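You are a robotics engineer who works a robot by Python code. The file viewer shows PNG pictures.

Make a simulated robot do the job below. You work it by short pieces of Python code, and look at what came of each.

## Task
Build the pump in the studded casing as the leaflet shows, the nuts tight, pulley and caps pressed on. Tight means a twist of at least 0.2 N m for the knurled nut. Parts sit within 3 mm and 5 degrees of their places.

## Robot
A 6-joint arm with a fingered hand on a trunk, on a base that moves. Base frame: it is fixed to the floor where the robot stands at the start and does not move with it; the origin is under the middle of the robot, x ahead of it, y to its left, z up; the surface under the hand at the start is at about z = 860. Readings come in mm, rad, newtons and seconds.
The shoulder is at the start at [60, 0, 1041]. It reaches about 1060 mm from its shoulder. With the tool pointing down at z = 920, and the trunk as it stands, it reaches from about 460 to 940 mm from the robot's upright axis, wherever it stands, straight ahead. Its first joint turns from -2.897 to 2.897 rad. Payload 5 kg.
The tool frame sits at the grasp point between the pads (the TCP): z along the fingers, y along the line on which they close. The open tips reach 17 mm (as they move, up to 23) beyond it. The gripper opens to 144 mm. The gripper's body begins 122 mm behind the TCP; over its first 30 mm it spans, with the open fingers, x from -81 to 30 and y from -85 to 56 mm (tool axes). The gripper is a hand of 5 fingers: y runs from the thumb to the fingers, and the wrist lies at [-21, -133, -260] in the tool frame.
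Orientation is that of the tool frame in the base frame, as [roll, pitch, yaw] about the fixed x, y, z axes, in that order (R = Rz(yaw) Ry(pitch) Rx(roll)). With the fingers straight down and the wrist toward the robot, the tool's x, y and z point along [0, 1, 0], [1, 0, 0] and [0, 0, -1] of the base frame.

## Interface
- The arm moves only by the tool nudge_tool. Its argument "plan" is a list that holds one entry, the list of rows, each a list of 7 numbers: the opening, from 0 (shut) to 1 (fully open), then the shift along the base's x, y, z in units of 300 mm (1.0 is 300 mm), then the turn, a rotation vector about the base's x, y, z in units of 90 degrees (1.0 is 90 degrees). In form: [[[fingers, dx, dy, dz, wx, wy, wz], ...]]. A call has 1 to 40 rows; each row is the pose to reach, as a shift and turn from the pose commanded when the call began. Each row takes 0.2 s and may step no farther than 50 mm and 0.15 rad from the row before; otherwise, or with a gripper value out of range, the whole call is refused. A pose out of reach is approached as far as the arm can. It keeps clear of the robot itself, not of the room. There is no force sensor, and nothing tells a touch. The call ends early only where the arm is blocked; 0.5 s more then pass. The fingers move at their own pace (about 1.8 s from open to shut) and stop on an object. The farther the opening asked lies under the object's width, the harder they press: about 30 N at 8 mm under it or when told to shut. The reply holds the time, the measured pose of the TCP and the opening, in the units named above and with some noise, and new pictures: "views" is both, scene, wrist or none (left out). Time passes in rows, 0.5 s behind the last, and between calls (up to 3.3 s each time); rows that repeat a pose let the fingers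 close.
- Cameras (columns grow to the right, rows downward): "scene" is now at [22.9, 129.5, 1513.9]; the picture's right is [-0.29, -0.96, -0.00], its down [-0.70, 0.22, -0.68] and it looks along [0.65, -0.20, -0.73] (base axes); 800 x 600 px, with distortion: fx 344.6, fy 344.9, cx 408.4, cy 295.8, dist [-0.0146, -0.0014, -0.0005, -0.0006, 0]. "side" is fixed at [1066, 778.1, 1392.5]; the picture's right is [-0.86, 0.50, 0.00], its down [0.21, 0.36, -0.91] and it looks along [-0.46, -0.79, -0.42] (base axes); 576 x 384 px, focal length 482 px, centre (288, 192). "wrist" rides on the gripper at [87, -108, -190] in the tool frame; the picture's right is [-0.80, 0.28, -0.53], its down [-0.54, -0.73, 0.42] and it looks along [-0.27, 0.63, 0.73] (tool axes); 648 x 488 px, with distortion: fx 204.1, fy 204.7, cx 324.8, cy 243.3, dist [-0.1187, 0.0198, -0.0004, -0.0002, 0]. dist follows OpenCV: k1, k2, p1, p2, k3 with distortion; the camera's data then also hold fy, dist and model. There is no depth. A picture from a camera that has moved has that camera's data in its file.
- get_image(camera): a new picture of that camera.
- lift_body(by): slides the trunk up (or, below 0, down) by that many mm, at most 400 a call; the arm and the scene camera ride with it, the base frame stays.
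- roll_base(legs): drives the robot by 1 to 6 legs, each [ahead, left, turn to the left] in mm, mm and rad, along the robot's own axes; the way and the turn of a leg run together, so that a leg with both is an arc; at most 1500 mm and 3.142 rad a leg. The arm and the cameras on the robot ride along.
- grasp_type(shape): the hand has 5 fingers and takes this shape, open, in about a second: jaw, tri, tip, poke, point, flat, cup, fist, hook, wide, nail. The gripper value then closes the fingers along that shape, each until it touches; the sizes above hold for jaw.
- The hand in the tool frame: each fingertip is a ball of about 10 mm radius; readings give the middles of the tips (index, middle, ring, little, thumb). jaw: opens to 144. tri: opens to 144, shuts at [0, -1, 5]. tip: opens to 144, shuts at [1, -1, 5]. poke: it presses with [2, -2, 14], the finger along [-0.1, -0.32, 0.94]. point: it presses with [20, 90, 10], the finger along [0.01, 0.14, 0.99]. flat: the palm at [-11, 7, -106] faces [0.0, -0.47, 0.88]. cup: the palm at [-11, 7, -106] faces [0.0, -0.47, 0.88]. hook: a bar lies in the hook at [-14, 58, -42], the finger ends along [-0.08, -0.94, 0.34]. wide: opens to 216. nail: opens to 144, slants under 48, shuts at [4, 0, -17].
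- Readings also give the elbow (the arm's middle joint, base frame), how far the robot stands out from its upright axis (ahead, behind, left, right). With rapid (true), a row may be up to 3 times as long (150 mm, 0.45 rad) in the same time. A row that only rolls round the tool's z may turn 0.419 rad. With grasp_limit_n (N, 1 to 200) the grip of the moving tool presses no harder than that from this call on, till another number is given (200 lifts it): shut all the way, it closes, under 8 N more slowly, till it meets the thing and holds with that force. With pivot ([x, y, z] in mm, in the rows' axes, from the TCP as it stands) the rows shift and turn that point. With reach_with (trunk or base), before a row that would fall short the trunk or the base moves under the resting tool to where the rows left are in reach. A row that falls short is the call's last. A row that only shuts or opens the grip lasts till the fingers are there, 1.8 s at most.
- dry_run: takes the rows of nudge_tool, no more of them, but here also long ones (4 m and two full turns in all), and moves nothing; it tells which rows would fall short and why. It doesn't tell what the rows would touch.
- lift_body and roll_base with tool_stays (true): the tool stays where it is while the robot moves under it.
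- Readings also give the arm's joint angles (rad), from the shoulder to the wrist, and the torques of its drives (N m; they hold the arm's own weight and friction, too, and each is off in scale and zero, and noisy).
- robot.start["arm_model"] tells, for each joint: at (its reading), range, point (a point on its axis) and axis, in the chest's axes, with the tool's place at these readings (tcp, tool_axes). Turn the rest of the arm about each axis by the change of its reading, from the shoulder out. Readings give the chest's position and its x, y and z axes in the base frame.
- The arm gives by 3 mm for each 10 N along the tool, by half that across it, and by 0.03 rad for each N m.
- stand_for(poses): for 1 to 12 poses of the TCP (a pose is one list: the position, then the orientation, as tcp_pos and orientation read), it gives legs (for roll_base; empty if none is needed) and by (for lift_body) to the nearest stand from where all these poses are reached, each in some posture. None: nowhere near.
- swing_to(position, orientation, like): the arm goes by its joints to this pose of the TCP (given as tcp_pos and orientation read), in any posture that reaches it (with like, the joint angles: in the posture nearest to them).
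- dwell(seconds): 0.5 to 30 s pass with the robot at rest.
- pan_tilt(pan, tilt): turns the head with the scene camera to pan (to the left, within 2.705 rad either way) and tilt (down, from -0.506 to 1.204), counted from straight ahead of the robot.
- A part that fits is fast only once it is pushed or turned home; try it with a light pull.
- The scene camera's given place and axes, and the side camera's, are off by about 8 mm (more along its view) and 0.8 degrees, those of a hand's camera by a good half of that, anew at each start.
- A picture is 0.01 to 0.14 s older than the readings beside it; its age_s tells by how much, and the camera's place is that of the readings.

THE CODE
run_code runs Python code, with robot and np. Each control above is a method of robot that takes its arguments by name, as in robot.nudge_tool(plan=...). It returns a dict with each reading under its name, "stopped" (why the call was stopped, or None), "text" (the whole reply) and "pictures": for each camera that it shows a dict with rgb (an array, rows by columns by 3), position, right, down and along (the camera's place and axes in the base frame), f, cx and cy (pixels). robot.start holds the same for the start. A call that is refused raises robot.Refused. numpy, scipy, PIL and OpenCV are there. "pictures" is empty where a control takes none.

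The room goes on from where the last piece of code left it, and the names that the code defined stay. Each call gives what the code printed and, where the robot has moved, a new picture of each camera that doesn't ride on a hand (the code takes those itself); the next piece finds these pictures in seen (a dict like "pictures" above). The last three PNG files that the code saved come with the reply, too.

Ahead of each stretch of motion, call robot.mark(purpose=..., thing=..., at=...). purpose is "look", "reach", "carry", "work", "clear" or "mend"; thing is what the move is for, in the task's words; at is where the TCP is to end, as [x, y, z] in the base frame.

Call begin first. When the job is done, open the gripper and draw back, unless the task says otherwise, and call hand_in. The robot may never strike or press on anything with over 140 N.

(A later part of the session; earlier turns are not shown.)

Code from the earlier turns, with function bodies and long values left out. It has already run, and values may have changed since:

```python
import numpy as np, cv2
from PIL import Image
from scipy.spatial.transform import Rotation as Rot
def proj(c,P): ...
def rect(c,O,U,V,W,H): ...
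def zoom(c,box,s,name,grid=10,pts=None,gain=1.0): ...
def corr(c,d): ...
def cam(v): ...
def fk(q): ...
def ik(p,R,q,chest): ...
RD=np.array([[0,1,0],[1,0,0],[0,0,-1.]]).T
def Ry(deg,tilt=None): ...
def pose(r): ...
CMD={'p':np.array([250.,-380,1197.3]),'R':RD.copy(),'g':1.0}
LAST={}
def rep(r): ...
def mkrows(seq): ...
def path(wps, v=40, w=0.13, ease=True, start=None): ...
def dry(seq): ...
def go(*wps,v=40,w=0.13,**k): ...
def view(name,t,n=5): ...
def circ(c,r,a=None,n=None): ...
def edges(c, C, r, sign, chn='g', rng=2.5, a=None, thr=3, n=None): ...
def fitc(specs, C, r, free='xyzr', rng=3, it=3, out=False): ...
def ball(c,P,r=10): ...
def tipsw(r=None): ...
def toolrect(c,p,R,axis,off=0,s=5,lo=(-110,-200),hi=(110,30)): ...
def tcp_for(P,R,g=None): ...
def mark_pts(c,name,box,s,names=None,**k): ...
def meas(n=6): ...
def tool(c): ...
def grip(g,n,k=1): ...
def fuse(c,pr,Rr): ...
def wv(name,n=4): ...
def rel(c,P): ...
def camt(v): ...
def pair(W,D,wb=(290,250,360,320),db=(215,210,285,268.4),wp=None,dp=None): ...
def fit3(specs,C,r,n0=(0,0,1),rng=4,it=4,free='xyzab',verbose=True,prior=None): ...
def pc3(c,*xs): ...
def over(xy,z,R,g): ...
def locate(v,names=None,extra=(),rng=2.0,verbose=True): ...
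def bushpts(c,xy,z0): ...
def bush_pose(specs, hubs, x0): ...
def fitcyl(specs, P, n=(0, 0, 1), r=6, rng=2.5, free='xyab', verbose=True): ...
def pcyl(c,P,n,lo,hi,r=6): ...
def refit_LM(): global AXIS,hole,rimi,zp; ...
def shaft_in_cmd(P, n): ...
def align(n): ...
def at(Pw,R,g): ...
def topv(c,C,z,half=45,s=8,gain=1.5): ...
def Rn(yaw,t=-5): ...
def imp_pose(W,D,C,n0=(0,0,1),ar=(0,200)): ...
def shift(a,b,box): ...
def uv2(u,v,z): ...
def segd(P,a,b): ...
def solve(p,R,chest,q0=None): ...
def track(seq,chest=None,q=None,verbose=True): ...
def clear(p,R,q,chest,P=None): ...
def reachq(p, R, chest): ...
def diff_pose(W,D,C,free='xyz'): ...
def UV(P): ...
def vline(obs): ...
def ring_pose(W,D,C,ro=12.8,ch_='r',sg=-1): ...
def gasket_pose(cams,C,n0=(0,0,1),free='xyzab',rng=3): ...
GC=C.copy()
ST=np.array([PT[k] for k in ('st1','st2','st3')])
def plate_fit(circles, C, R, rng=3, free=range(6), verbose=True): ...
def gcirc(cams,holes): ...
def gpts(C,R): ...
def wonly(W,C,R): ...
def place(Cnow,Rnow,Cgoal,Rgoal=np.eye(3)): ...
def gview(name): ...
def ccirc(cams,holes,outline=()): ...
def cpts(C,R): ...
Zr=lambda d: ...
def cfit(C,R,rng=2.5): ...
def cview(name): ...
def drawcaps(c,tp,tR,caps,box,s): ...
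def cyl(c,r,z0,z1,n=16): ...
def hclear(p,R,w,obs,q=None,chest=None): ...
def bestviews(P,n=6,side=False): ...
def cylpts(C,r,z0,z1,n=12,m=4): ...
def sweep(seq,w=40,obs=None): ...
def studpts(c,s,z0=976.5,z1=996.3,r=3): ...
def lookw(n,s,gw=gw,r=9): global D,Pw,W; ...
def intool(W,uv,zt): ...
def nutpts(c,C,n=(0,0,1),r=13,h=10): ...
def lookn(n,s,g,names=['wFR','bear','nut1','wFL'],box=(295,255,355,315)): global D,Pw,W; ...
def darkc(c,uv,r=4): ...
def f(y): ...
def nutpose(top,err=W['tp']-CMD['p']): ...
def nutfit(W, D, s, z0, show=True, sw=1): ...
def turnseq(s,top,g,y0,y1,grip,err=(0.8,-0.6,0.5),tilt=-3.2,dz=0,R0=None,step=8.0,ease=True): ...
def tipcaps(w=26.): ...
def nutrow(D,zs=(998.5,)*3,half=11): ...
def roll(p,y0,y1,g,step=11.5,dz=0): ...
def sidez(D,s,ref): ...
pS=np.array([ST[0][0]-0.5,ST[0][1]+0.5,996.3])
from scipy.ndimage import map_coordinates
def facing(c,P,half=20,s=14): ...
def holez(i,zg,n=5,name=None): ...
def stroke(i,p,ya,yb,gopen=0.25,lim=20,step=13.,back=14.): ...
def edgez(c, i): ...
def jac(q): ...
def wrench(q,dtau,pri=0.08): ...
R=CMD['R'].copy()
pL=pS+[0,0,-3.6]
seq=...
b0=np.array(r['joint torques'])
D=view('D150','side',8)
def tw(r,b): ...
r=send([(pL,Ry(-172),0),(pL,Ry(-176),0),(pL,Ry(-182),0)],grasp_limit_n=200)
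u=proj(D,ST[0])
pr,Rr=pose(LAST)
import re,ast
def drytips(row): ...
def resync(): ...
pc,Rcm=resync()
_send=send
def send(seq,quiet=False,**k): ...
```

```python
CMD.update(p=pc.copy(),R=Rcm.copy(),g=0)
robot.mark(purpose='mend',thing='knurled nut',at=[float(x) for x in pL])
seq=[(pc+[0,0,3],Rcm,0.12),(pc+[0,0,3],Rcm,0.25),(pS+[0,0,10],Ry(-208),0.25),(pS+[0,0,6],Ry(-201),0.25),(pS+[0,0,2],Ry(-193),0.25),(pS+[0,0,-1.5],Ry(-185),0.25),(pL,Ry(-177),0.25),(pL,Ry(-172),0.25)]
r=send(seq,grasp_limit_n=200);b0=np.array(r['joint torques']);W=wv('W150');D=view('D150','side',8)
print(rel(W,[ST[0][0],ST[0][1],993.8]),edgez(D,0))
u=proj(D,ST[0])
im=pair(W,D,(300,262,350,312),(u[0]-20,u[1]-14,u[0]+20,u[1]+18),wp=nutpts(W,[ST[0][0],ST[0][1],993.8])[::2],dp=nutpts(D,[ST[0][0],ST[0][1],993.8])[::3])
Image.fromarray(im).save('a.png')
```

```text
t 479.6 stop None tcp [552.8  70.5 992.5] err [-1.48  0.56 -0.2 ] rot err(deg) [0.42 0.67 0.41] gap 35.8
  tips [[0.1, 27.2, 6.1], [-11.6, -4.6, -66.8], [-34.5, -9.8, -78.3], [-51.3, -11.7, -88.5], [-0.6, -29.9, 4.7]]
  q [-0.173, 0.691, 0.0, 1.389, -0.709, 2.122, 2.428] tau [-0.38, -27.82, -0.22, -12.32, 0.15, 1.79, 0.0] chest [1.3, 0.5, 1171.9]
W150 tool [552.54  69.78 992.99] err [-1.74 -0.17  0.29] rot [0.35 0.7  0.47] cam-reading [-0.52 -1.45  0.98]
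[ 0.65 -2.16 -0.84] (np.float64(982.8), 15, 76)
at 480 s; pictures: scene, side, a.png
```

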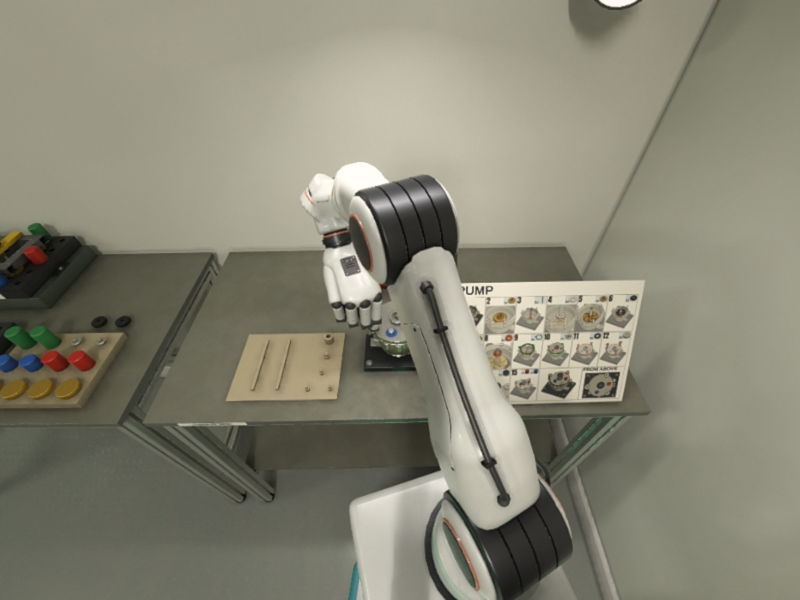

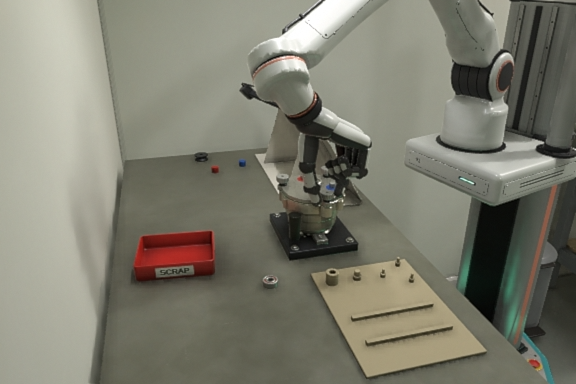

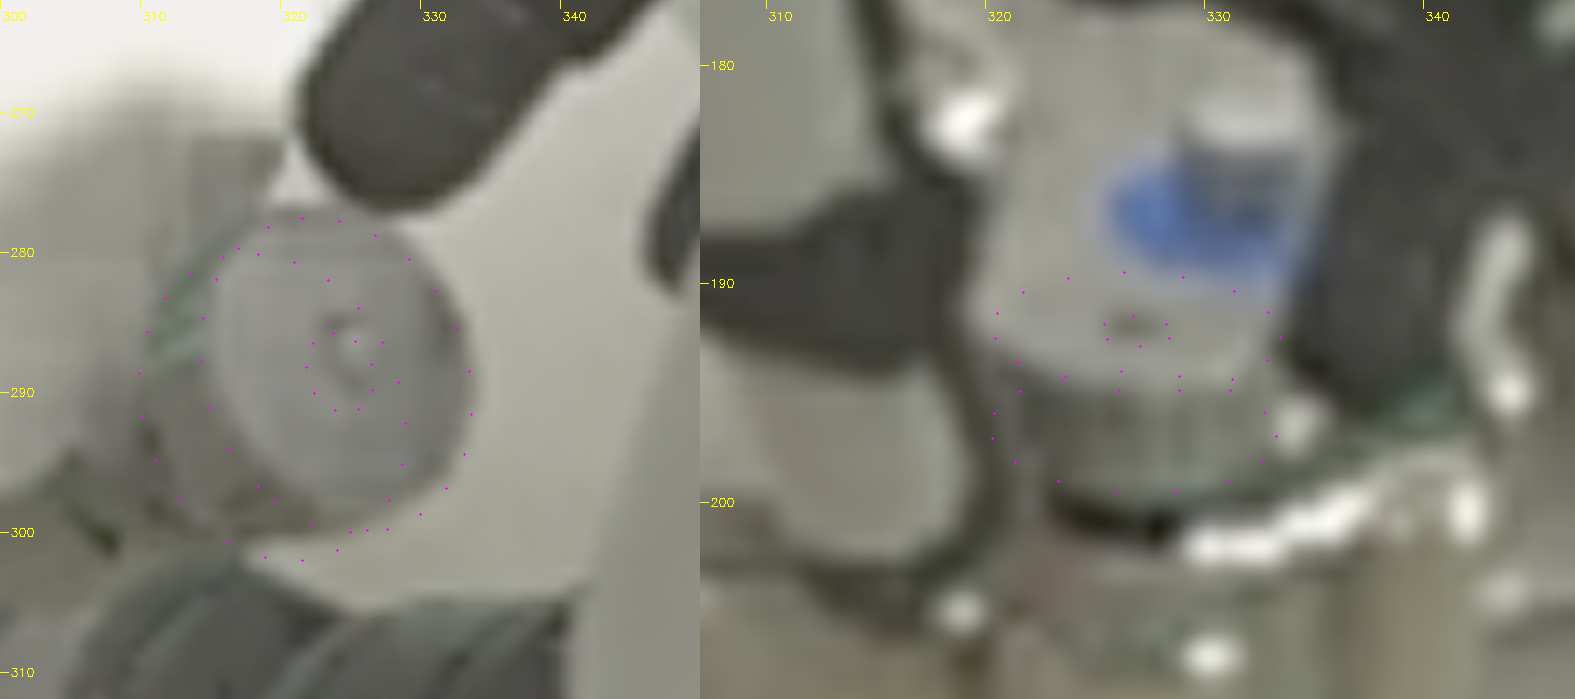

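```python
CMD['p']=CMD['p']+[-2.3,1.2,-0.45];CMD['R']=Rot.from_rotvec(np.radians([0.42,0.55,0.42])).as_matrix()@CMD['R']
def tw(r,b):
    q=np.array(r['joint angles']);w=wrench(q,np.array(r['joint torques'])-b);print('   F',w[:3].round(1),'Mz %.2f'%w[5]);return w
# free-air torque model along the stroke: gravity terms fitted to unloaded readings
def gfeat(q):
    p,R,pts=fk(q);rows=[]
    J=[]
    def pot(q):
        p,R,pts=fk(q);return np.r_[pts[3][2],pts[4][2],pts[5][2],pts[6][2],p[2],R[2,0]*100,R[2,1]*100]/1000
    for i in (0,1,3,4,5,6):
        d=np.array(q,float);d[i]+=1e-4;J.append((pot(d)-pot(q))/1e-4)
    return np.array(J)
FREE=[([-0.349,0.749,0,1.593,-0.248,1.756,2.92],None),
([0.077,0.553,0,1.632,-0.56,2.037,2.609],[-0.87,-25.74,-0.11,-11.09,0.44,2.04,0.03]),([-0.424,0.857,0,1.435,-0.23,1.803,2.969],[-0.23,-29.97,0.11,-10.6,1.05,2.4,-0.03]),
([-0.421,0.824,0,1.452,-0.237,1.817,2.962],[-0.73,-28.83,0.4,-11.15,0.9,2.47,-0.02]),([-0.12,0.737,0,1.326,-0.635,2.213,2.557],[-0.26,-29.46,-0.35,-12.26,0.61,1.92,0.04]),
([-0.124,0.752,0,1.339,-0.607,2.166,2.585],[-0.51,-29.5,0.02,-11.66,0.7,2.08,0.03]),([-0.546,0.878,0,1.393,-0.766,1.902,2.347],[0.4,-29.68,0.27,-10.36,-0.42,1.59,0.05]),
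([-0.545,0.855,0,1.395,-0.778,1.927,2.332],[-0.11,-29.13,-0.2,-10.85,-0.56,1.71,0.0]),([-0.133,0.674,0,1.433,-1.061,1.991,1.932],[-0.8,-28.4,-0.15,-12.24,-1.43,0.81,0.07]),
([-0.131,0.691,0,1.44,-1.045,1.958,1.96],[-0.16,-28.74,0.09,-12.45,-1.37,1.03,-0.03]),([0.356,0.887,0,1.37,-1.197,0.97,1.562],[-0.16,-32.88,-0.04,-14.81,-1.76,0.06,-0.06]),
([0.358,0.888,0,1.367,-1.196,0.97,1.559],[-0.05,-34.09,-0.16,-14.28,-1.99,-0.13,0.04]),([-0.209,0.34,0,1.95,-1.182,1.229,1.745],[-0.19,-22.7,0.23,-13.54,-1.89,0.42,0.0]),
([0.12,1.093,0,0.988,-1.054,0.883,1.187],[-0.39,-37.71,-0.04,-16.08,-1.8,-0.97,0.06]),([0.119,1.082,0,1.004,-1.058,0.878,1.197],[-0.2,-37.45,-0.06,-16.32,-1.58,-0.74,-0.02]),
([-0.339,0.604,0,1.546,-0.998,1.965,2.03],[-1.0,-27.52,0.23,-11.81,-1.25,1.01,0.05]),([-0.304,0.447,0,2.203,-0.85,1.321,2.428],[-0.28,-19.21,0.03,-6.65,-0.67,1.86,-0.01]),
([-0.304,0.436,0,2.203,-0.85,1.335,2.417],[-0.87,-18.79,0.28,-7.32,-0.91,1.93,0.02]),([-0.269,0.22,0,2.119,-1.107,1.428,1.826],[-0.79,-18.66,0.24,-11.65,-1.85,0.75,0.07]),
([-0.251,-0.042,0,2.278,-0.939,0.55,1.072],[-0.03,-16.17,-0.13,-15.19,-1.0,-1.01,0.06]),([-0.243,0.045,0,2.314,-1.121,0.445,1.319],[-0.45,-17.04,-0.07,-14.28,-0.89,-0.5,0.05]),
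([-0.173,0.691,0,1.389,-0.709,2.122,2.428],[-0.38,-27.82,-0.22,-12.32,0.15,1.79,0.0]),([-0.04,0.656,0,1.435,-0.347,1.991,2.944],[-0.45,-28.0,0,-12.2,1.17,2.3,0.0])][1:]
def gfit():
    global GC
    GC=[]
    for j,i in enumerate((0,1,3,4,5,6)):
        X=np.array([np.r_[gfeat(q)[j],1] for q,t in FREE]);y=np.array([t[i] for q,t in FREE])
        lam=np.r_[np.full(7,0.003),0];c=np.linalg.solve(X.T@X+np.diag(lam**2+1e-9),X.T@y);GC.append(c);print(i,'res',np.std(X@c-y).round(3),end='; ')
gfit()
def gtau(q):
    F=gfeat(q);o=np.zeros(7)
    for j,i in enumerate((0,1,3,4,5,6)): o[i]=np.r_[F[j],1]@GC[j]
    return o
def tw(r):
    q=np.array(r['joint angles']);w=wrench(q,np.array(r['joint torques'])-gtau(q));print('   F',w[:3].round(1),'Mz %.2f'%w[5]);return w
print();tw(LAST)
pT=CMD['p']+[0.8,-0.4,0]
robot.mark(purpose='work',thing='knurled nut',at=[float(x) for x in pT])
r=send([(CMD['p'].copy(),CMD['R'].copy(),0),(pT,Ry(-176),0),(pT,Ry(-184),0)],grasp_limit_n=200);tw(r);W=wv('W151')
Image.fromarray(np.hstack([zoom(cam(k),(300,268,345,313),15,None,gain=1.7) for k in ('W150','W151')])).save('a.png')
```

```text
0 res 0.336; 1 res 0.343; 3 res 0.219; 4 res 0.087; 5 res 0.072; 6 res 0.034; 
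   F [ 0.1  0.2 -0.7] Mz -0.02
t 481.3 stop None tcp [552.4  68.7 997.1] err [-0.38 -2.04  4.85] rot err(deg) [-0.52  0.   -0.08] gap 16.2
  tips [[4.8, 13.6, 5.1], [-11.8, -6.2, -79.0], [-35.1, -9.0, -89.4], [-51.1, -9.8, -96.9], [-10.2, -16.1, 2.3]]
  q [-0.129, 0.684, 0.0, 1.389, -0.604, 2.103, 2.604] tau [-3.14, -25.3, -0.09, -13.33, 1.66, 1.19, 0.18] chest [0.7, 1.5, 1171.6]
   F [ 5.4  5.5 -7.5] Mz -0.58
W151 tool [553.24  67.64 996.21] err [ 0.45 -3.11  3.96] rot [-0.37  0.02 -0.07] cam-reading [ 1.67 -2.12 -1.78]
at 482 s; pictures: scene, side, a.png
```

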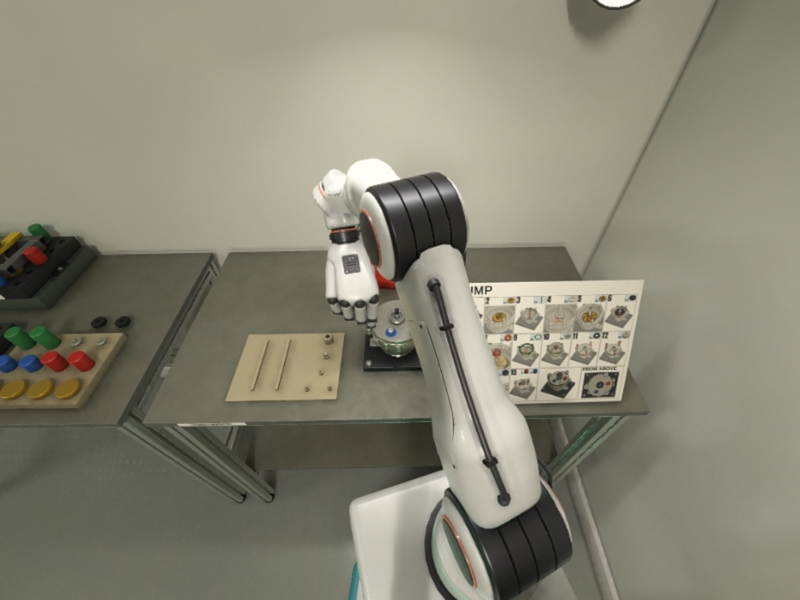

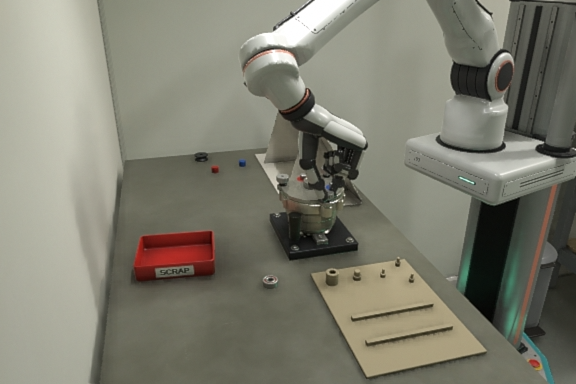

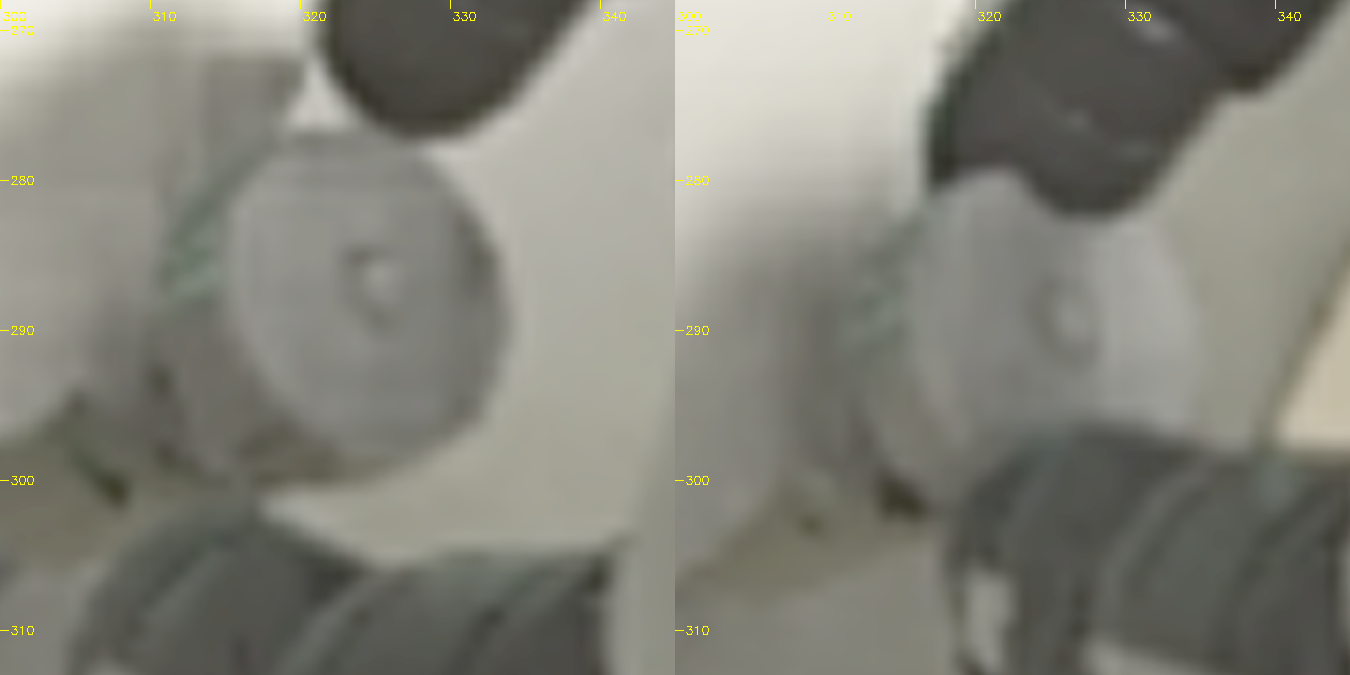

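```python
SG=np.array([.35,.4,.28,.11,.09,.045])
def wrench2(r,pri=0.15,verbose=True):
    q=np.array(r['joint angles']);dt=(np.array(r['joint torques'])-gtau(q))[[0,1,3,4,5,6]];J=jac(q);R=pose(r)[1]
    A=np.vstack([J/SG[:,None],np.r_[0,0,0,R[:,0]]/pri,np.r_[0,0,0,R[:,1]]/(pri/3)]);b=np.r_[dt/SG,0,0]
    w=np.linalg.lstsq(A,b,rcond=None)[0];C=np.linalg.inv(A.T@A)
    if verbose: print('   F',w[:3].round(1),'M',w[3:].round(2),'Mz %.2f +- %.2f'%(w[5],np.sqrt(C[5,5])),'chi',round(np.linalg.norm(A@w-b),1))
    return w
for pri in (0.03,0.15,0.5,10): wrench2(LAST,pri)
D=view('D151','side',8);u=proj(D,ST[0])
Image.fromarray(zoom(D,(u[0]-22,u[1]-16,u[0]+22,u[1]+16),25,None,gain=1.5)).save('b.png')
```

```text
F [ 5.3  4.5 -7.2] M [-0.   -0.01 -0.66] Mz -0.66 +- 0.06 chi 5.2
   F [ 5.2  4.7 -7.2] M [-0.07 -0.06 -0.63] Mz -0.63 +- 0.07 chi 5.0
   F [ 5.3  5.7 -7.2] M [-0.42 -0.   -0.46] Mz -0.46 +- 0.08 chi 3.8
   F [ 7.7  7.1 -7.2] M [-0.9   0.74 -0.25] Mz -0.25 +- 0.10 chi 0.3
at 482 s; pictures: b.png
```

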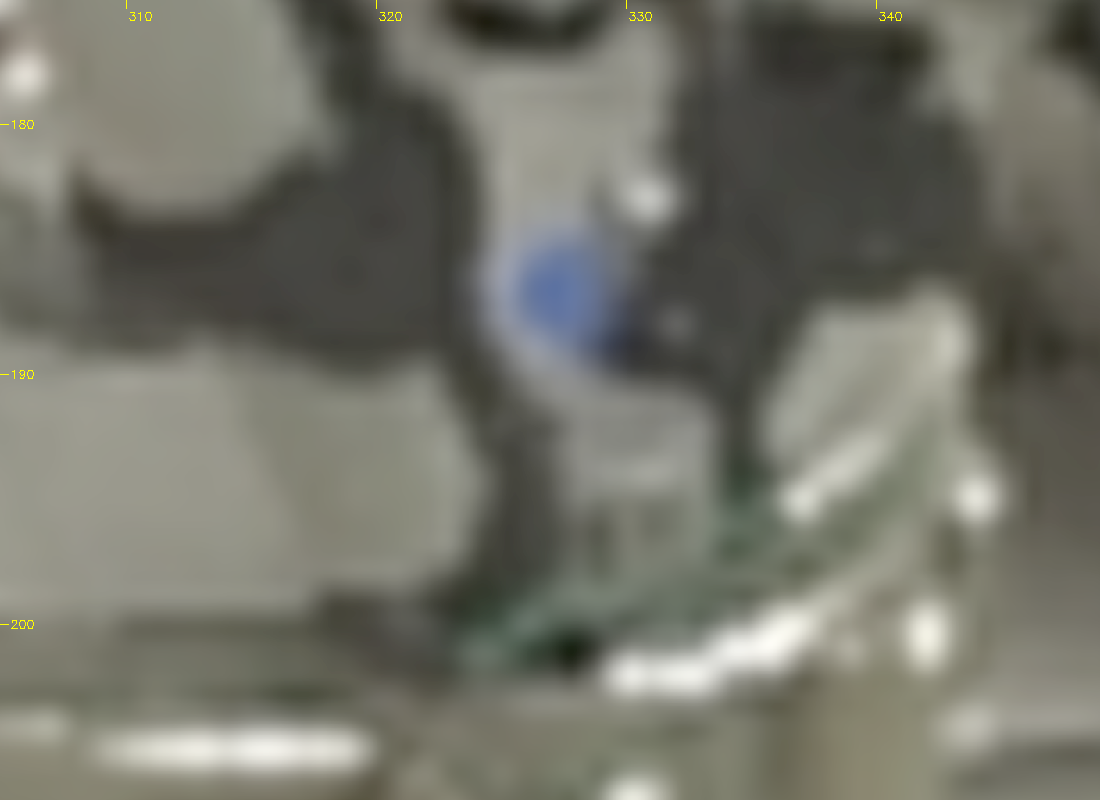

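```python
r=robot.dwell(seconds=0.5);rep(r)
for pri in (0.03,0.15,0.5,10): wrench2(r,pri)
W=wv('W152');Image.fromarray(np.hstack([zoom(cam(k),(300,268,345,313),15,None,gain=1.7) for k in ('W151','W152')])).save('a.png')
```

```text
t 482.0 stop None tcp [553.8  71.8 995.4] err [1.02 1.06 3.15] rot err(deg) [-0.22  0.16  0.09] gap 14.9
  tips [[0.6, 14.7, 5.1], [-11.5, -3.2, -82.1], [-36.0, -7.0, -93.0], [-52.5, -7.4, -99.9], [-8.5, -15.7, 2.1]]
  q [-0.133, 0.689, 0.0, 1.388, -0.602, 2.107, 2.599] tau [1.88, -26.2, -0.01, -12.4, -0.74, -0.26, 0.02] chest [0.9, 1.8, 1171.5]
   F [ 5.5 -3.6 -7. ] M [-0.   -0.   -0.03] Mz -0.03 +- 0.06 chi 1.7
   F [ 5.3 -3.6 -7. ] M [ 0.   -0.06 -0.03] Mz -0.03 +- 0.07 chi 1.7
   F [ 4.3 -3.7 -7. ] M [ 0.04 -0.37 -0.04] Mz -0.04 +- 0.08 chi 1.3
   F [ 2.7 -4.  -6.9] M [ 0.16 -0.88 -0.1 ] Mz -0.10 +- 0.10 chi 0.1
W152 tool [553.94  71.93 995.15] err [1.15 1.19 2.9 ] rot [-0.17  0.23  0.07] cam-reading [ 0.27  0.27 -0.5 ]
at 482 s; pictures: scene, side, a.png
```

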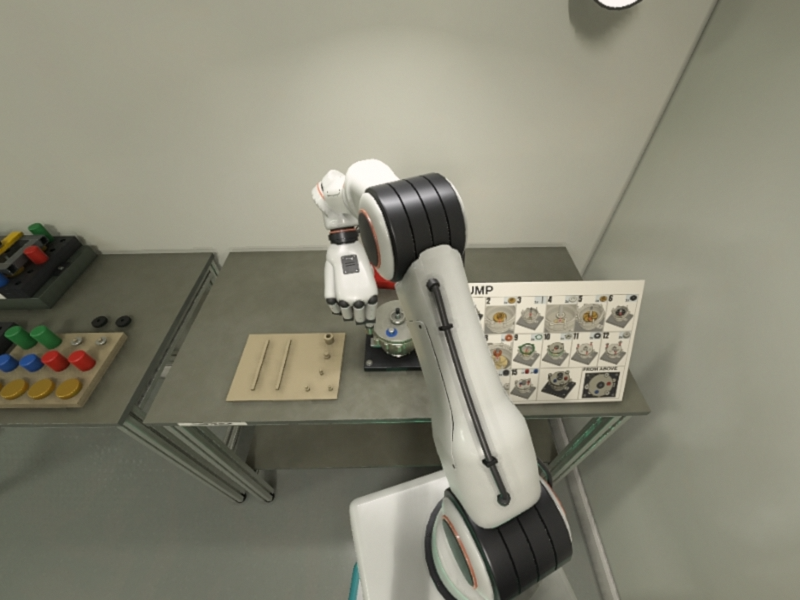

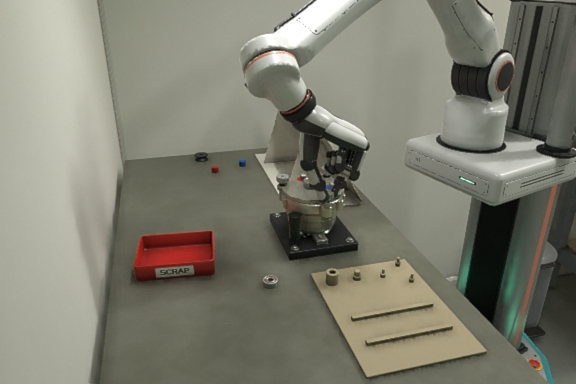

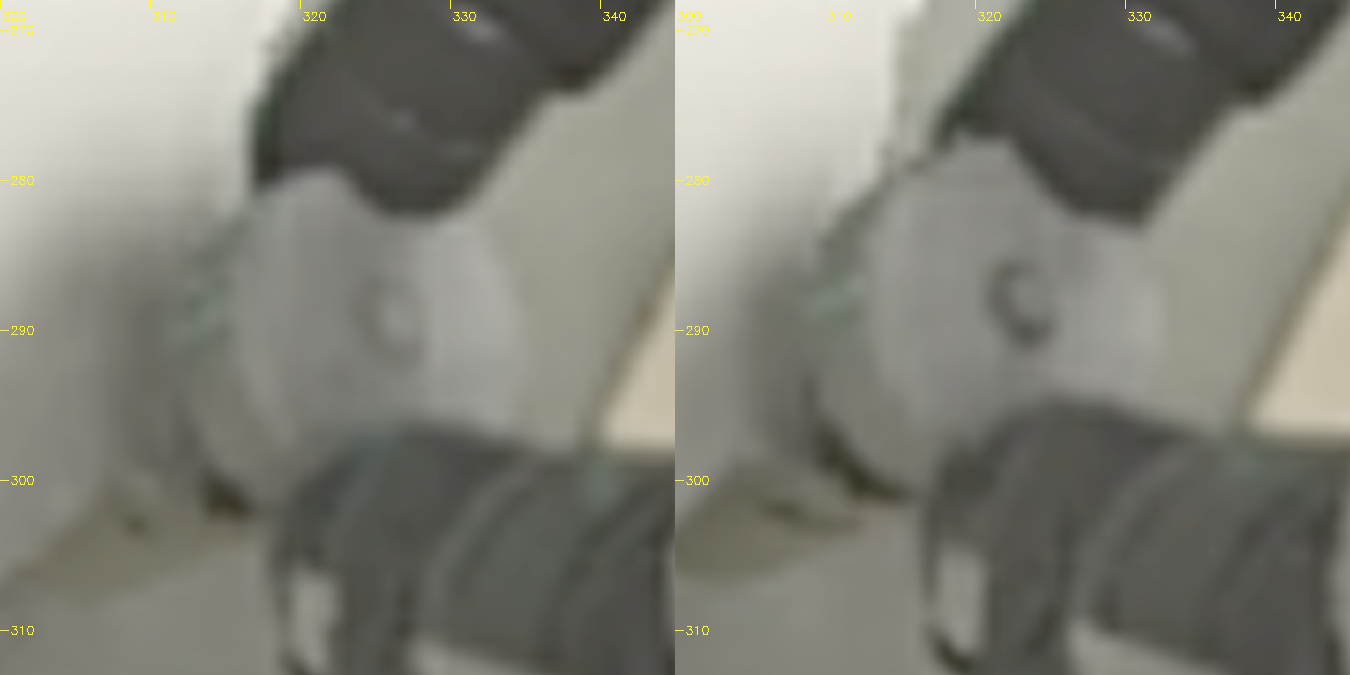

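```python
pL=np.array([ST[0][0]-0.9,ST[0][1]+0.6,992.0])
def piv(p,y0,y,off):
    # pose at yaw y when turning from y0 about a point 'off' mm toward the thumb
    c=p+Ry(y0)@np.array([0,-off,0]);return c-Ry(y)@np.array([0,-off,0])
pc0=pL-Ry(-168)@np.array([0.5,-1.0,0])
robot.mark(purpose='mend',thing='knurled nut',at=[float(x) for x in pc0])
r=send([(CMD['p'].copy(),CMD['R'].copy(),0.25),(0.5*(pc0+CMD['p']),Ry(-176),0.25),(pc0,Ry(-168),0.25),(pc0,Ry(-168),0)],grasp_limit_n=18);wrench2(r);wv('W153')
robot.mark(purpose='work',thing='knurled nut',at=[float(x) for x in pc0])
names=['W153']
for k,y in enumerate((-176,-184,-192)):
    r=send([(piv(pc0,-168,y,5),Ry(y),0)]);w=wrench2(r);wv('W154_%d'%k);names.append('W154_%d'%k)
    if w[5]<-0.33: break
Image.fromarray(np.hstack([zoom(cam(k),(305,272,340,307),11,None,gain=1.7) for k in names])).save('a.png')
```

```text
t 485.1 stop None tcp [554.4  71.9 993.6] err [1.6  1.58 1.6 ] rot err(deg) [-0.32 -0.16  0.14] gap 17.9
  tips [[0.4, 19.0, 6.1], [-11.6, -4.9, -67.2], [-35.8, -10.6, -78.0], [-51.8, -11.5, -87.6], [-1.2, -19.5, 3.5]]
  q [-0.194, 0.681, 0.0, 1.401, -0.735, 2.101, 2.412] tau [2.29, -26.48, -0.05, -11.54, -1.58, 0.46, 0.04] chest [1.7, 1.9, 1171.9]
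   F [ 1.2 -5.2 -3.5] M [ 0.01 -0.    0.23] Mz 0.23 +- 0.06 chi 0.9
W153 tool [554.16  71.98 993.84] err [1.36 1.65 1.84] rot [-0.3  -0.08  0.11] cam-reading [-0.49  0.15  0.48]
t 486.2 stop None tcp [553.   73.5 994.5] err [0.3  2.49 2.5 ] rot err(deg) [-0.13  0.14  0.29] gap 17.0
  tips [[3.1, 16.5, 4.5], [-12.0, -4.9, -81.1], [-35.1, -8.1, -92.1], [-51.5, -9.3, -100.1], [-5.3, -15.6, 2.0]]
  q [-0.164, 0.691, 0.0, 1.388, -0.67, 2.117, 2.496] tau [2.89, -26.81, -0.07, -12.06, -2.4, -0.11, 0.32] chest [1.7, 2.0, 1171.9]
   F [ 3.  -8.  -3.7] M [-0.04 -0.04  0.1 ] Mz 0.10 +- 0.07 chi 2.7
W154_0 tool [553.17  72.99 993.9 ] err [0.47 1.98 1.9 ] rot [-0.09  0.19  0.24] cam-reading [ 0.35 -1.02 -1.21]
t 486.8 stop None tcp [554.4  73.3 993.9] err [1.7  1.59 1.9 ] rot err(deg) [-0.33  0.23  0.44] gap 16.9
  tips [[3.0, 14.8, 4.4], [-11.3, -3.6, -83.3], [-36.6, -5.9, -93.5], [-51.8, -7.8, -100.1], [-7.1, -14.9, 1.6]]
  q [-0.136, 0.691, 0.0, 1.386, -0.602, 2.105, 2.599] tau [2.99, -27.79, -0.03, -12.9, -1.47, 0.17, 0.24] chest [1.9, 1.6, 1171.8]
   F [ 4.1 -6.2 -2.7] M [-0.   -0.03 -0.04] Mz -0.04 +- 0.07 chi 0.6
W154_1 tool [553.81  73.03 993.52] err [1.11 1.32 1.52] rot [-0.3   0.25  0.4 ] cam-reading [-1.17 -0.54 -0.76]
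t 487.5 stop None tcp [554.5  74.9 993. ] err [1.7 2.5 1. ] rot err(deg) [-0.16  0.06  0.41] gap 16.8
  tips [[3.0, 14.8, 4.4], [-11.3, -3.6, -83.3], [-36.6, -5.9, -93.5], [-51.8, -7.8, -100.1], [-8.0, -13.1, 1.8]]
  q [-0.108, 0.686, 0.0, 1.395, -0.517, 2.072, 2.714] tau [2.73, -27.92, -0.33, -12.76, -2.0, 0.3, 0.38] chest [1.6, 1.6, 1171.9]
   F [ 2.5 -8.3 -1.7] M [-0.08 -0.13  0.01] Mz 0.01 +- 0.07 chi 3.9
W154_2 tool [554.41  74.46 993.88] err [1.61 2.05 1.88] rot [-0.14  0.06  0.37] cam-reading [-0.17 -0.89  1.76]
at 487 s; pictures: scene, side, a.png
```

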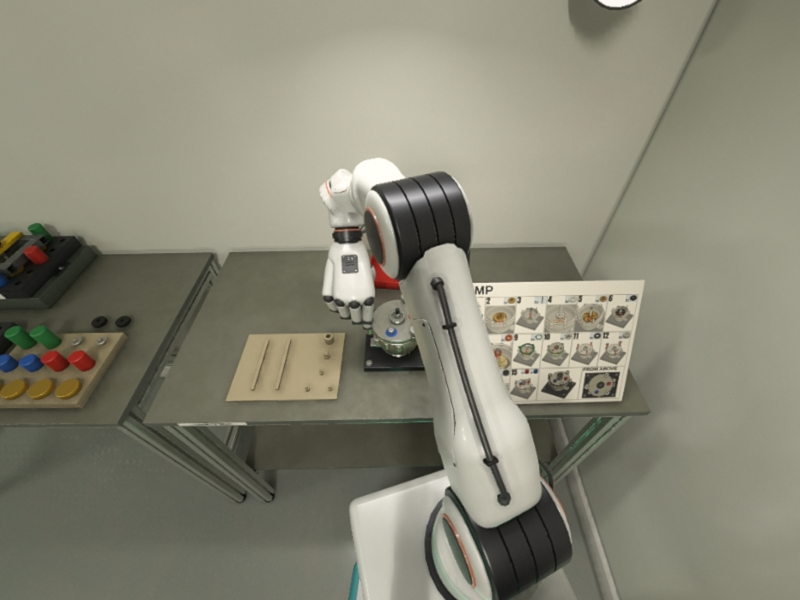

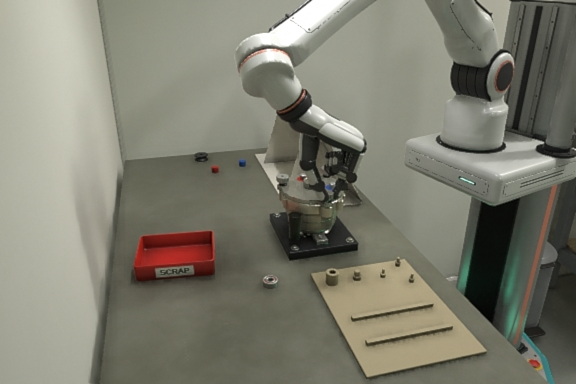

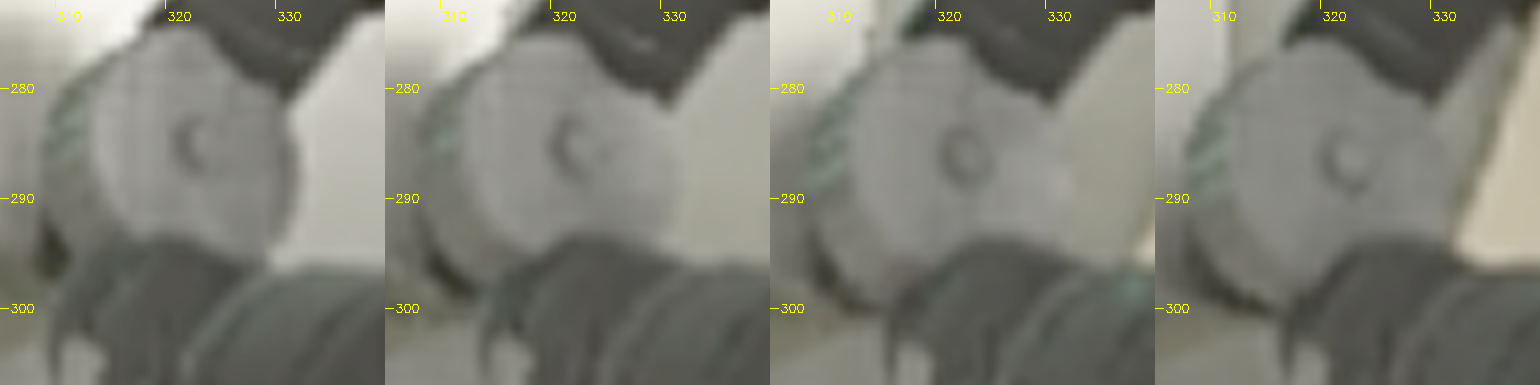

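```python
W=wv('W155',10);D=view('D155','side',12);S=view('S155','scene',8)
def balls(c,r,rad=10):
    pr,Rr=W['tp'],W['tR'];o=[]
    for t in (r['fingertips'][0],r['fingertips'][4]):
        P=pr+Rr@np.array(t);o.append(proj(c,circ(P,rad,n=P-c['position']))[::3])
    return np.vstack(o)
Cn=np.array([ST[0][0],ST[0][1],993.8]);u=proj(D,Cn)
print(rel(W,Cn))
a=zoom(W,(298,262,353,317),14,None,gain=1.7,pts=np.vstack([balls(W,LAST),nutpts(W,Cn)[::3]]));b=zoom(D,(u[0]-22,u[1]-22,u[0]+22,u[1]+22),17.5,None,gain=1.5,pts=np.vstack([balls(D,LAST),nutpts(D,Cn)[::3]]))
Image.fromarray(np.hstack([a[:770],b[:770]])).save('a.png')
u=proj(S,Cn);Image.fromarray(zoom(S,(u[0]-25,u[1]-25,u[0]+25,u[1]+25),15,None,gain=1.3,pts=np.vstack([balls(S,LAST),nutpts(S,Cn)[::3]]))).save('b.png')
```

```text
W155 tool [554.41  74.46 993.88] err [1.61 2.05 1.88] rot [-0.14  0.06  0.37] cam-reading [-0.17 -0.89  1.76]
[ 4.83 -1.37  0.09]
at 487 s; pictures: a.png, b.png
```

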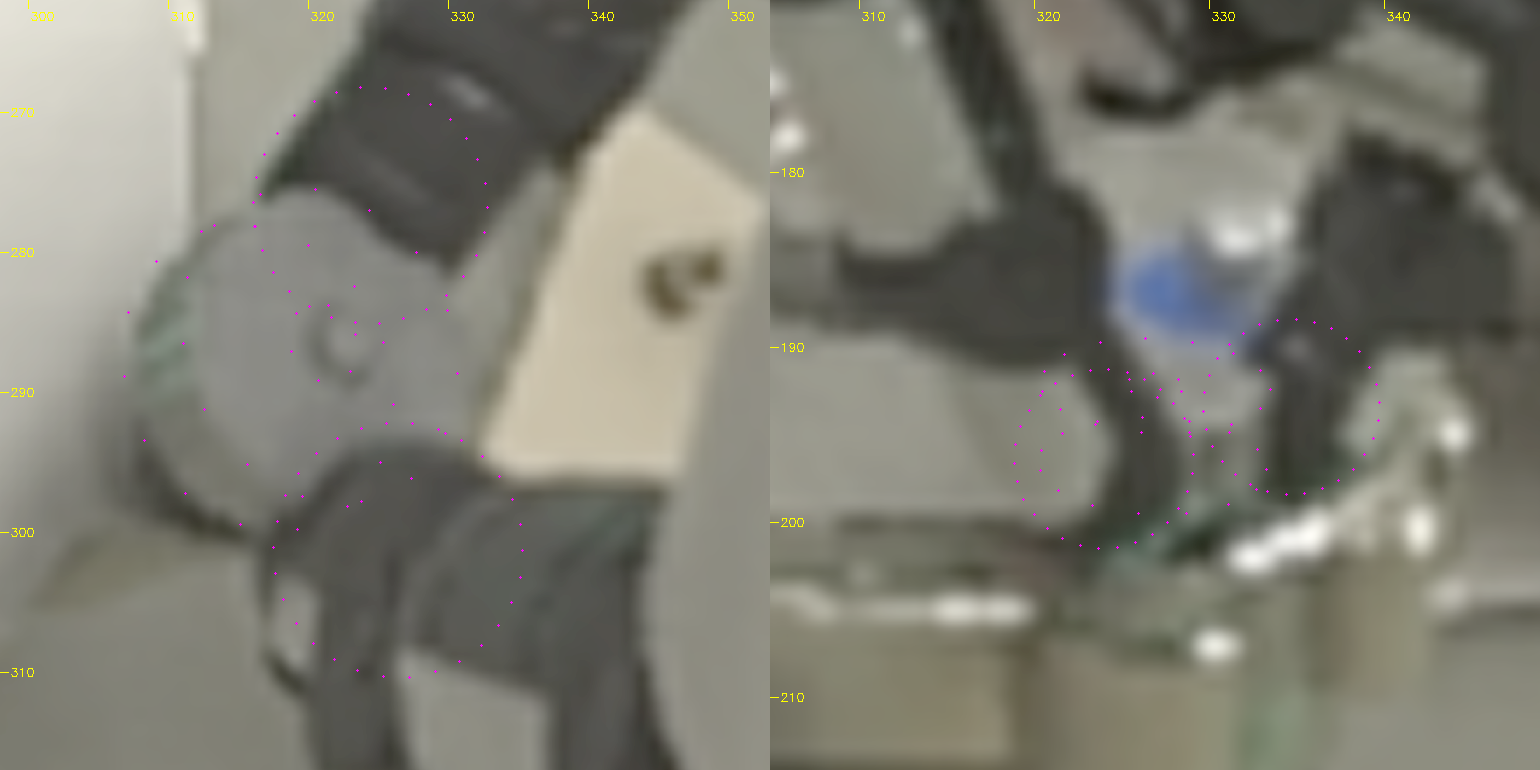

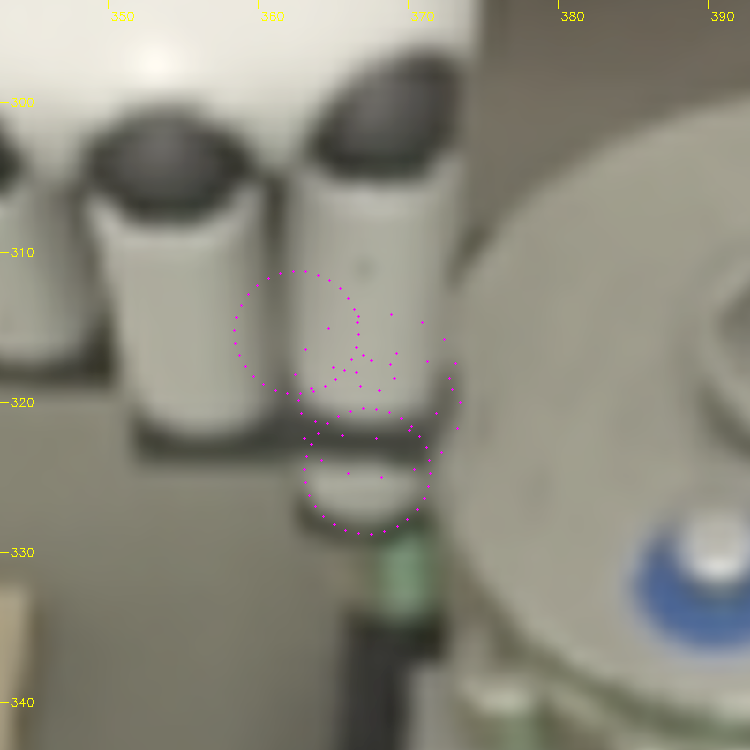

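```python
def centre_by_outline(c,C,r=12.8):
    # shift of the picture against the map, from the nut's left and top outline
    return np.zeros(2)
def unroll(c,C,a0,a1,off=(0,0),r=13.0,z0=1.5,z1=9,n=360):
    an=np.radians(np.linspace(a0,a1,n));zs=np.linspace(z0,z1,40)
    P=np.stack([C[0]+r*np.cos(an)[None]+0*zs[:,None],C[1]+r*np.sin(an)[None]+0*zs[:,None],C[2]-zs[:,None]+0*an[None]],-1)
    u=proj(c,P)+off;return np.stack([map_coordinates(c['rgb'][...,k].astype(float),[u[...,1],u[...,0]],order=3) for k in range(3)],-1)
from scipy.ndimage import gaussian_filter1d
holes={'W150':(324.8,286.8),'W151':(326.0,289.4),'W152':(323.2,288.2),'W153':(322.9,285.3),'W154_0':(322.2,285.6),'W154_1':(322.6,286.3),'W155':(322.4,286.4)}
ims=[]
for k,h in holes.items():
    c=cam(k);off=np.array(h)-proj(c,Cn+[0,0,0.5]);im=unroll(c,Cn,-130,-10,off)
    g=im.mean(2);hp=g-gaussian_filter1d(g,25,axis=1);v=np.clip(128+hp*14,0,255).astype(np.uint8)
    v=cv2.cvtColor(cv2.resize(v,(1440,90)),cv2.COLOR_GRAY2RGB);cv2.putText(v,k+' off %.1f %.1f'%tuple(off),(2,14),0,0.5,(255,255,0),1)
    for t in range(-130,-10,10): cv2.line(v,((t+130)*12,80),((t+130)*12,89),(255,0,0),1)
    ims.append(v)
Image.fromarray(np.vstack(ims)).save('a.png')
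ks=['D145','D146','D147_0','D147_1','D147_2','D148_0','D148_1','D148_2','D148_3','D150']
for k in ks:
    g=cam(k)['rgb'].astype(float);print(k.ljust(7),'blue',(g[185:192,326:330,2]-g[185:192,326:330,0]).mean(1).round().astype(int),'grey',g[190:204,325:330].mean((1,2)).round().astype(int))
```

```text
D145    blue [ 26  40  32  11  -4  -9 -10] grey [ 80 104 108 104  85  81  82  88  74  40  22  31  65  85]
D146    blue [ 27  44  38  14  -4  -9 -10] grey [ 88 115 117 116  84  79  82  85  73  38  20  29  62  82]
D147_0  blue [ 26  45  42  20   1  -8 -10] grey [ 90 114 119 124  89  84  86  88  82  47  20  29  63  84]
D147_1  blue [ 27  46  47  28   6  -6 -10] grey [101 110 121 119  89  79  80  82  83  50  20  28  62  84]
D147_2  blue [ 24  44  50  35  10  -6 -11] grey [119 112 117 121 105  83  81  86  90  57  22  27  62  84]
D148_0  blue [ 25  48  55  42  16  -4 -10] grey [123 113 120 123 113  84  81  84  87  68  27  23  57  84]
D148_1  blue [ 25  48  58  47  22   0 -10] grey [125 117 121 123 115  83  78  81  83  76  33  22  56  82]
D148_2  blue [20 43 56 50 27  4 -7] grey [128 116 103 122 120  87  78  80  83  86  46  18  54 105]
D148_3  blue [31 54 63 54 30  7 -6] grey [120 111  92 113 113  88  79  80  82  81  44  20  44  75]
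D150    blue [34 56 65 54 30  6 -6] grey [119 108  94 111 112  82  65  67  71  76  45  22  60  89]
at 487 s; pictures: a.png
```

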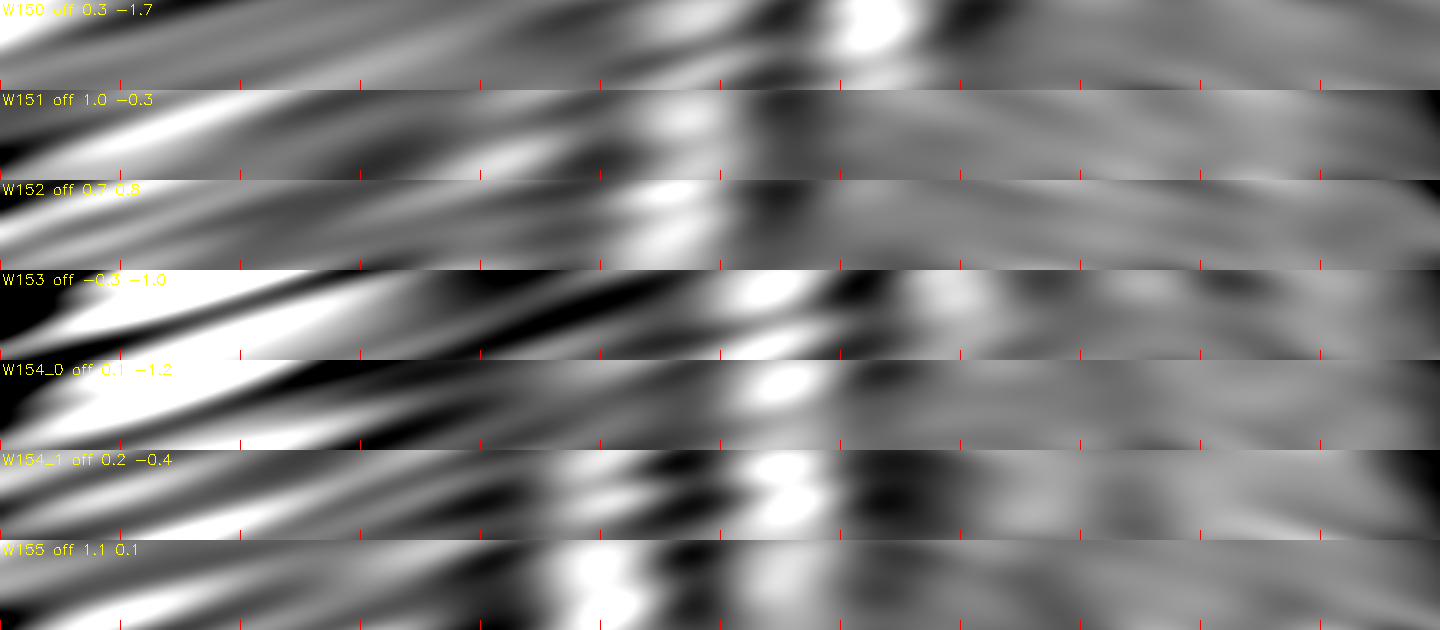

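```python
p0=CMD['p'].copy();R=CMD['R'].copy()
pS2=np.array([ST[1][0]-0.4,ST[1][1]+0.4,996.3])
rel_=[(p0,R,0.26),(p0+[0,0,8],R,0.26),(p0+[2,1,22],Ry(-189),0.26)]
seq=path([((590,55,1030),Ry(-140),0.26),((612,-15,1032),Ry(-60),0.26),(pS2+[2,0,24],Ry(-30),0.26),(pS2+[0,0,12],Ry(-28),0.26),(pS2,Ry(-28),0.26)],v=22,w=0.14,start=rel_[-1])
sweep(rel_+seq,37)
```

```text
26 rows {'leaf': (43, 25), 'shaft': (6, 25), 'boss': (3, 25), 'ports': (18, 25), 'cover': (4, 0), 'st1': (4, 0), 'st2': (4, 24), 'st3': (50, 25), 'tray': (149, 25), 'plate': (99, 0), 'casing': (7, 0)} q [-0.01  0.13  0.    2.22 -1.08  0.41  1.25] step 0.15
at 487 s; pictures: none, as the robot has not moved
```

```python
seq=path([((590,55,1030),Ry(-140),0.26),((612,-15,1032),Ry(-60),0.24),(pS2+[3,-1,27],Ry(-30),0.225),(pS2+[0,0,17],Ry(-28),0.225)],v=26,w=0.14,start=rel_[-1])
robot.mark(purpose='clear',thing='knurled nut',at=[float(x) for x in rel_[-1][0]])
send(rel_,quiet=True)
robot.mark(purpose='reach',thing='knurled nut',at=[float(x) for x in pS2])
r=send(seq);wrench2(r);FREE.append((r['joint angles'],r['joint torques']))
Cn=np.array([ST[1][0],ST[1][1],998.8])
wv('W156');W=locate('W156',['wFR','bear','wFL']);D=view('D156','side',8);print(rel(W,Cn))
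u=proj(D,Cn)
im=pair(W,D,(285,255,355,325),(u[0]-25,u[1]-25,u[0]+35,u[1]+20),wp=nutpts(W,Cn)[::2],dp=nutpts(D,Cn)[::3])
Image.fromarray(im).save('a.png');Image.fromarray(nutrow(D,(993.8,998.8,999.6))).save('b.png')
```

```text
t 494.6 stop None tcp [ 596.7  -39.3 1014.3] err [ 2.42 -1.1   1.  ] rot err(deg) [ 0.15  0.41 -0.01] gap 34.6
  tips [[0.3, 26.9, 4.8], [-13.1, -5.5, -66.7], [-34.1, -9.5, -78.8], [-51.4, -11.4, -88.5], [-0.4, -27.4, 4.5]]
  q [-0.009, 0.105, 0.0, 2.194, -0.965, 0.449, 1.11] tau [-0.89, -18.8, -0.22, -15.3, -0.85, -0.87, 0.11] chest [2.2, 1.0, 1170.7]
   F [ 0.5  0.1 -0.2] M [-0.01  0.02 -0.1 ] Mz -0.10 +- 0.06 chi 2.5
W156 tool [ 596.54  -39.12 1014.26] err [ 2.26 -0.92  0.96] rot [0.13 0.34 0.  ] cam-reading [-0.32  0.35 -0.08]
W156 located by 2 d [-0.35 -0.1  -0.36 -0.04 -0.08  0.22] res 0.2 tool [ 596.52  -38.63 1014.38] err [ 2.24 -0.43  1.08]
[-0.82 -1.54 15.59]
at 495 s; pictures: scene, side, a.png, b.png
```

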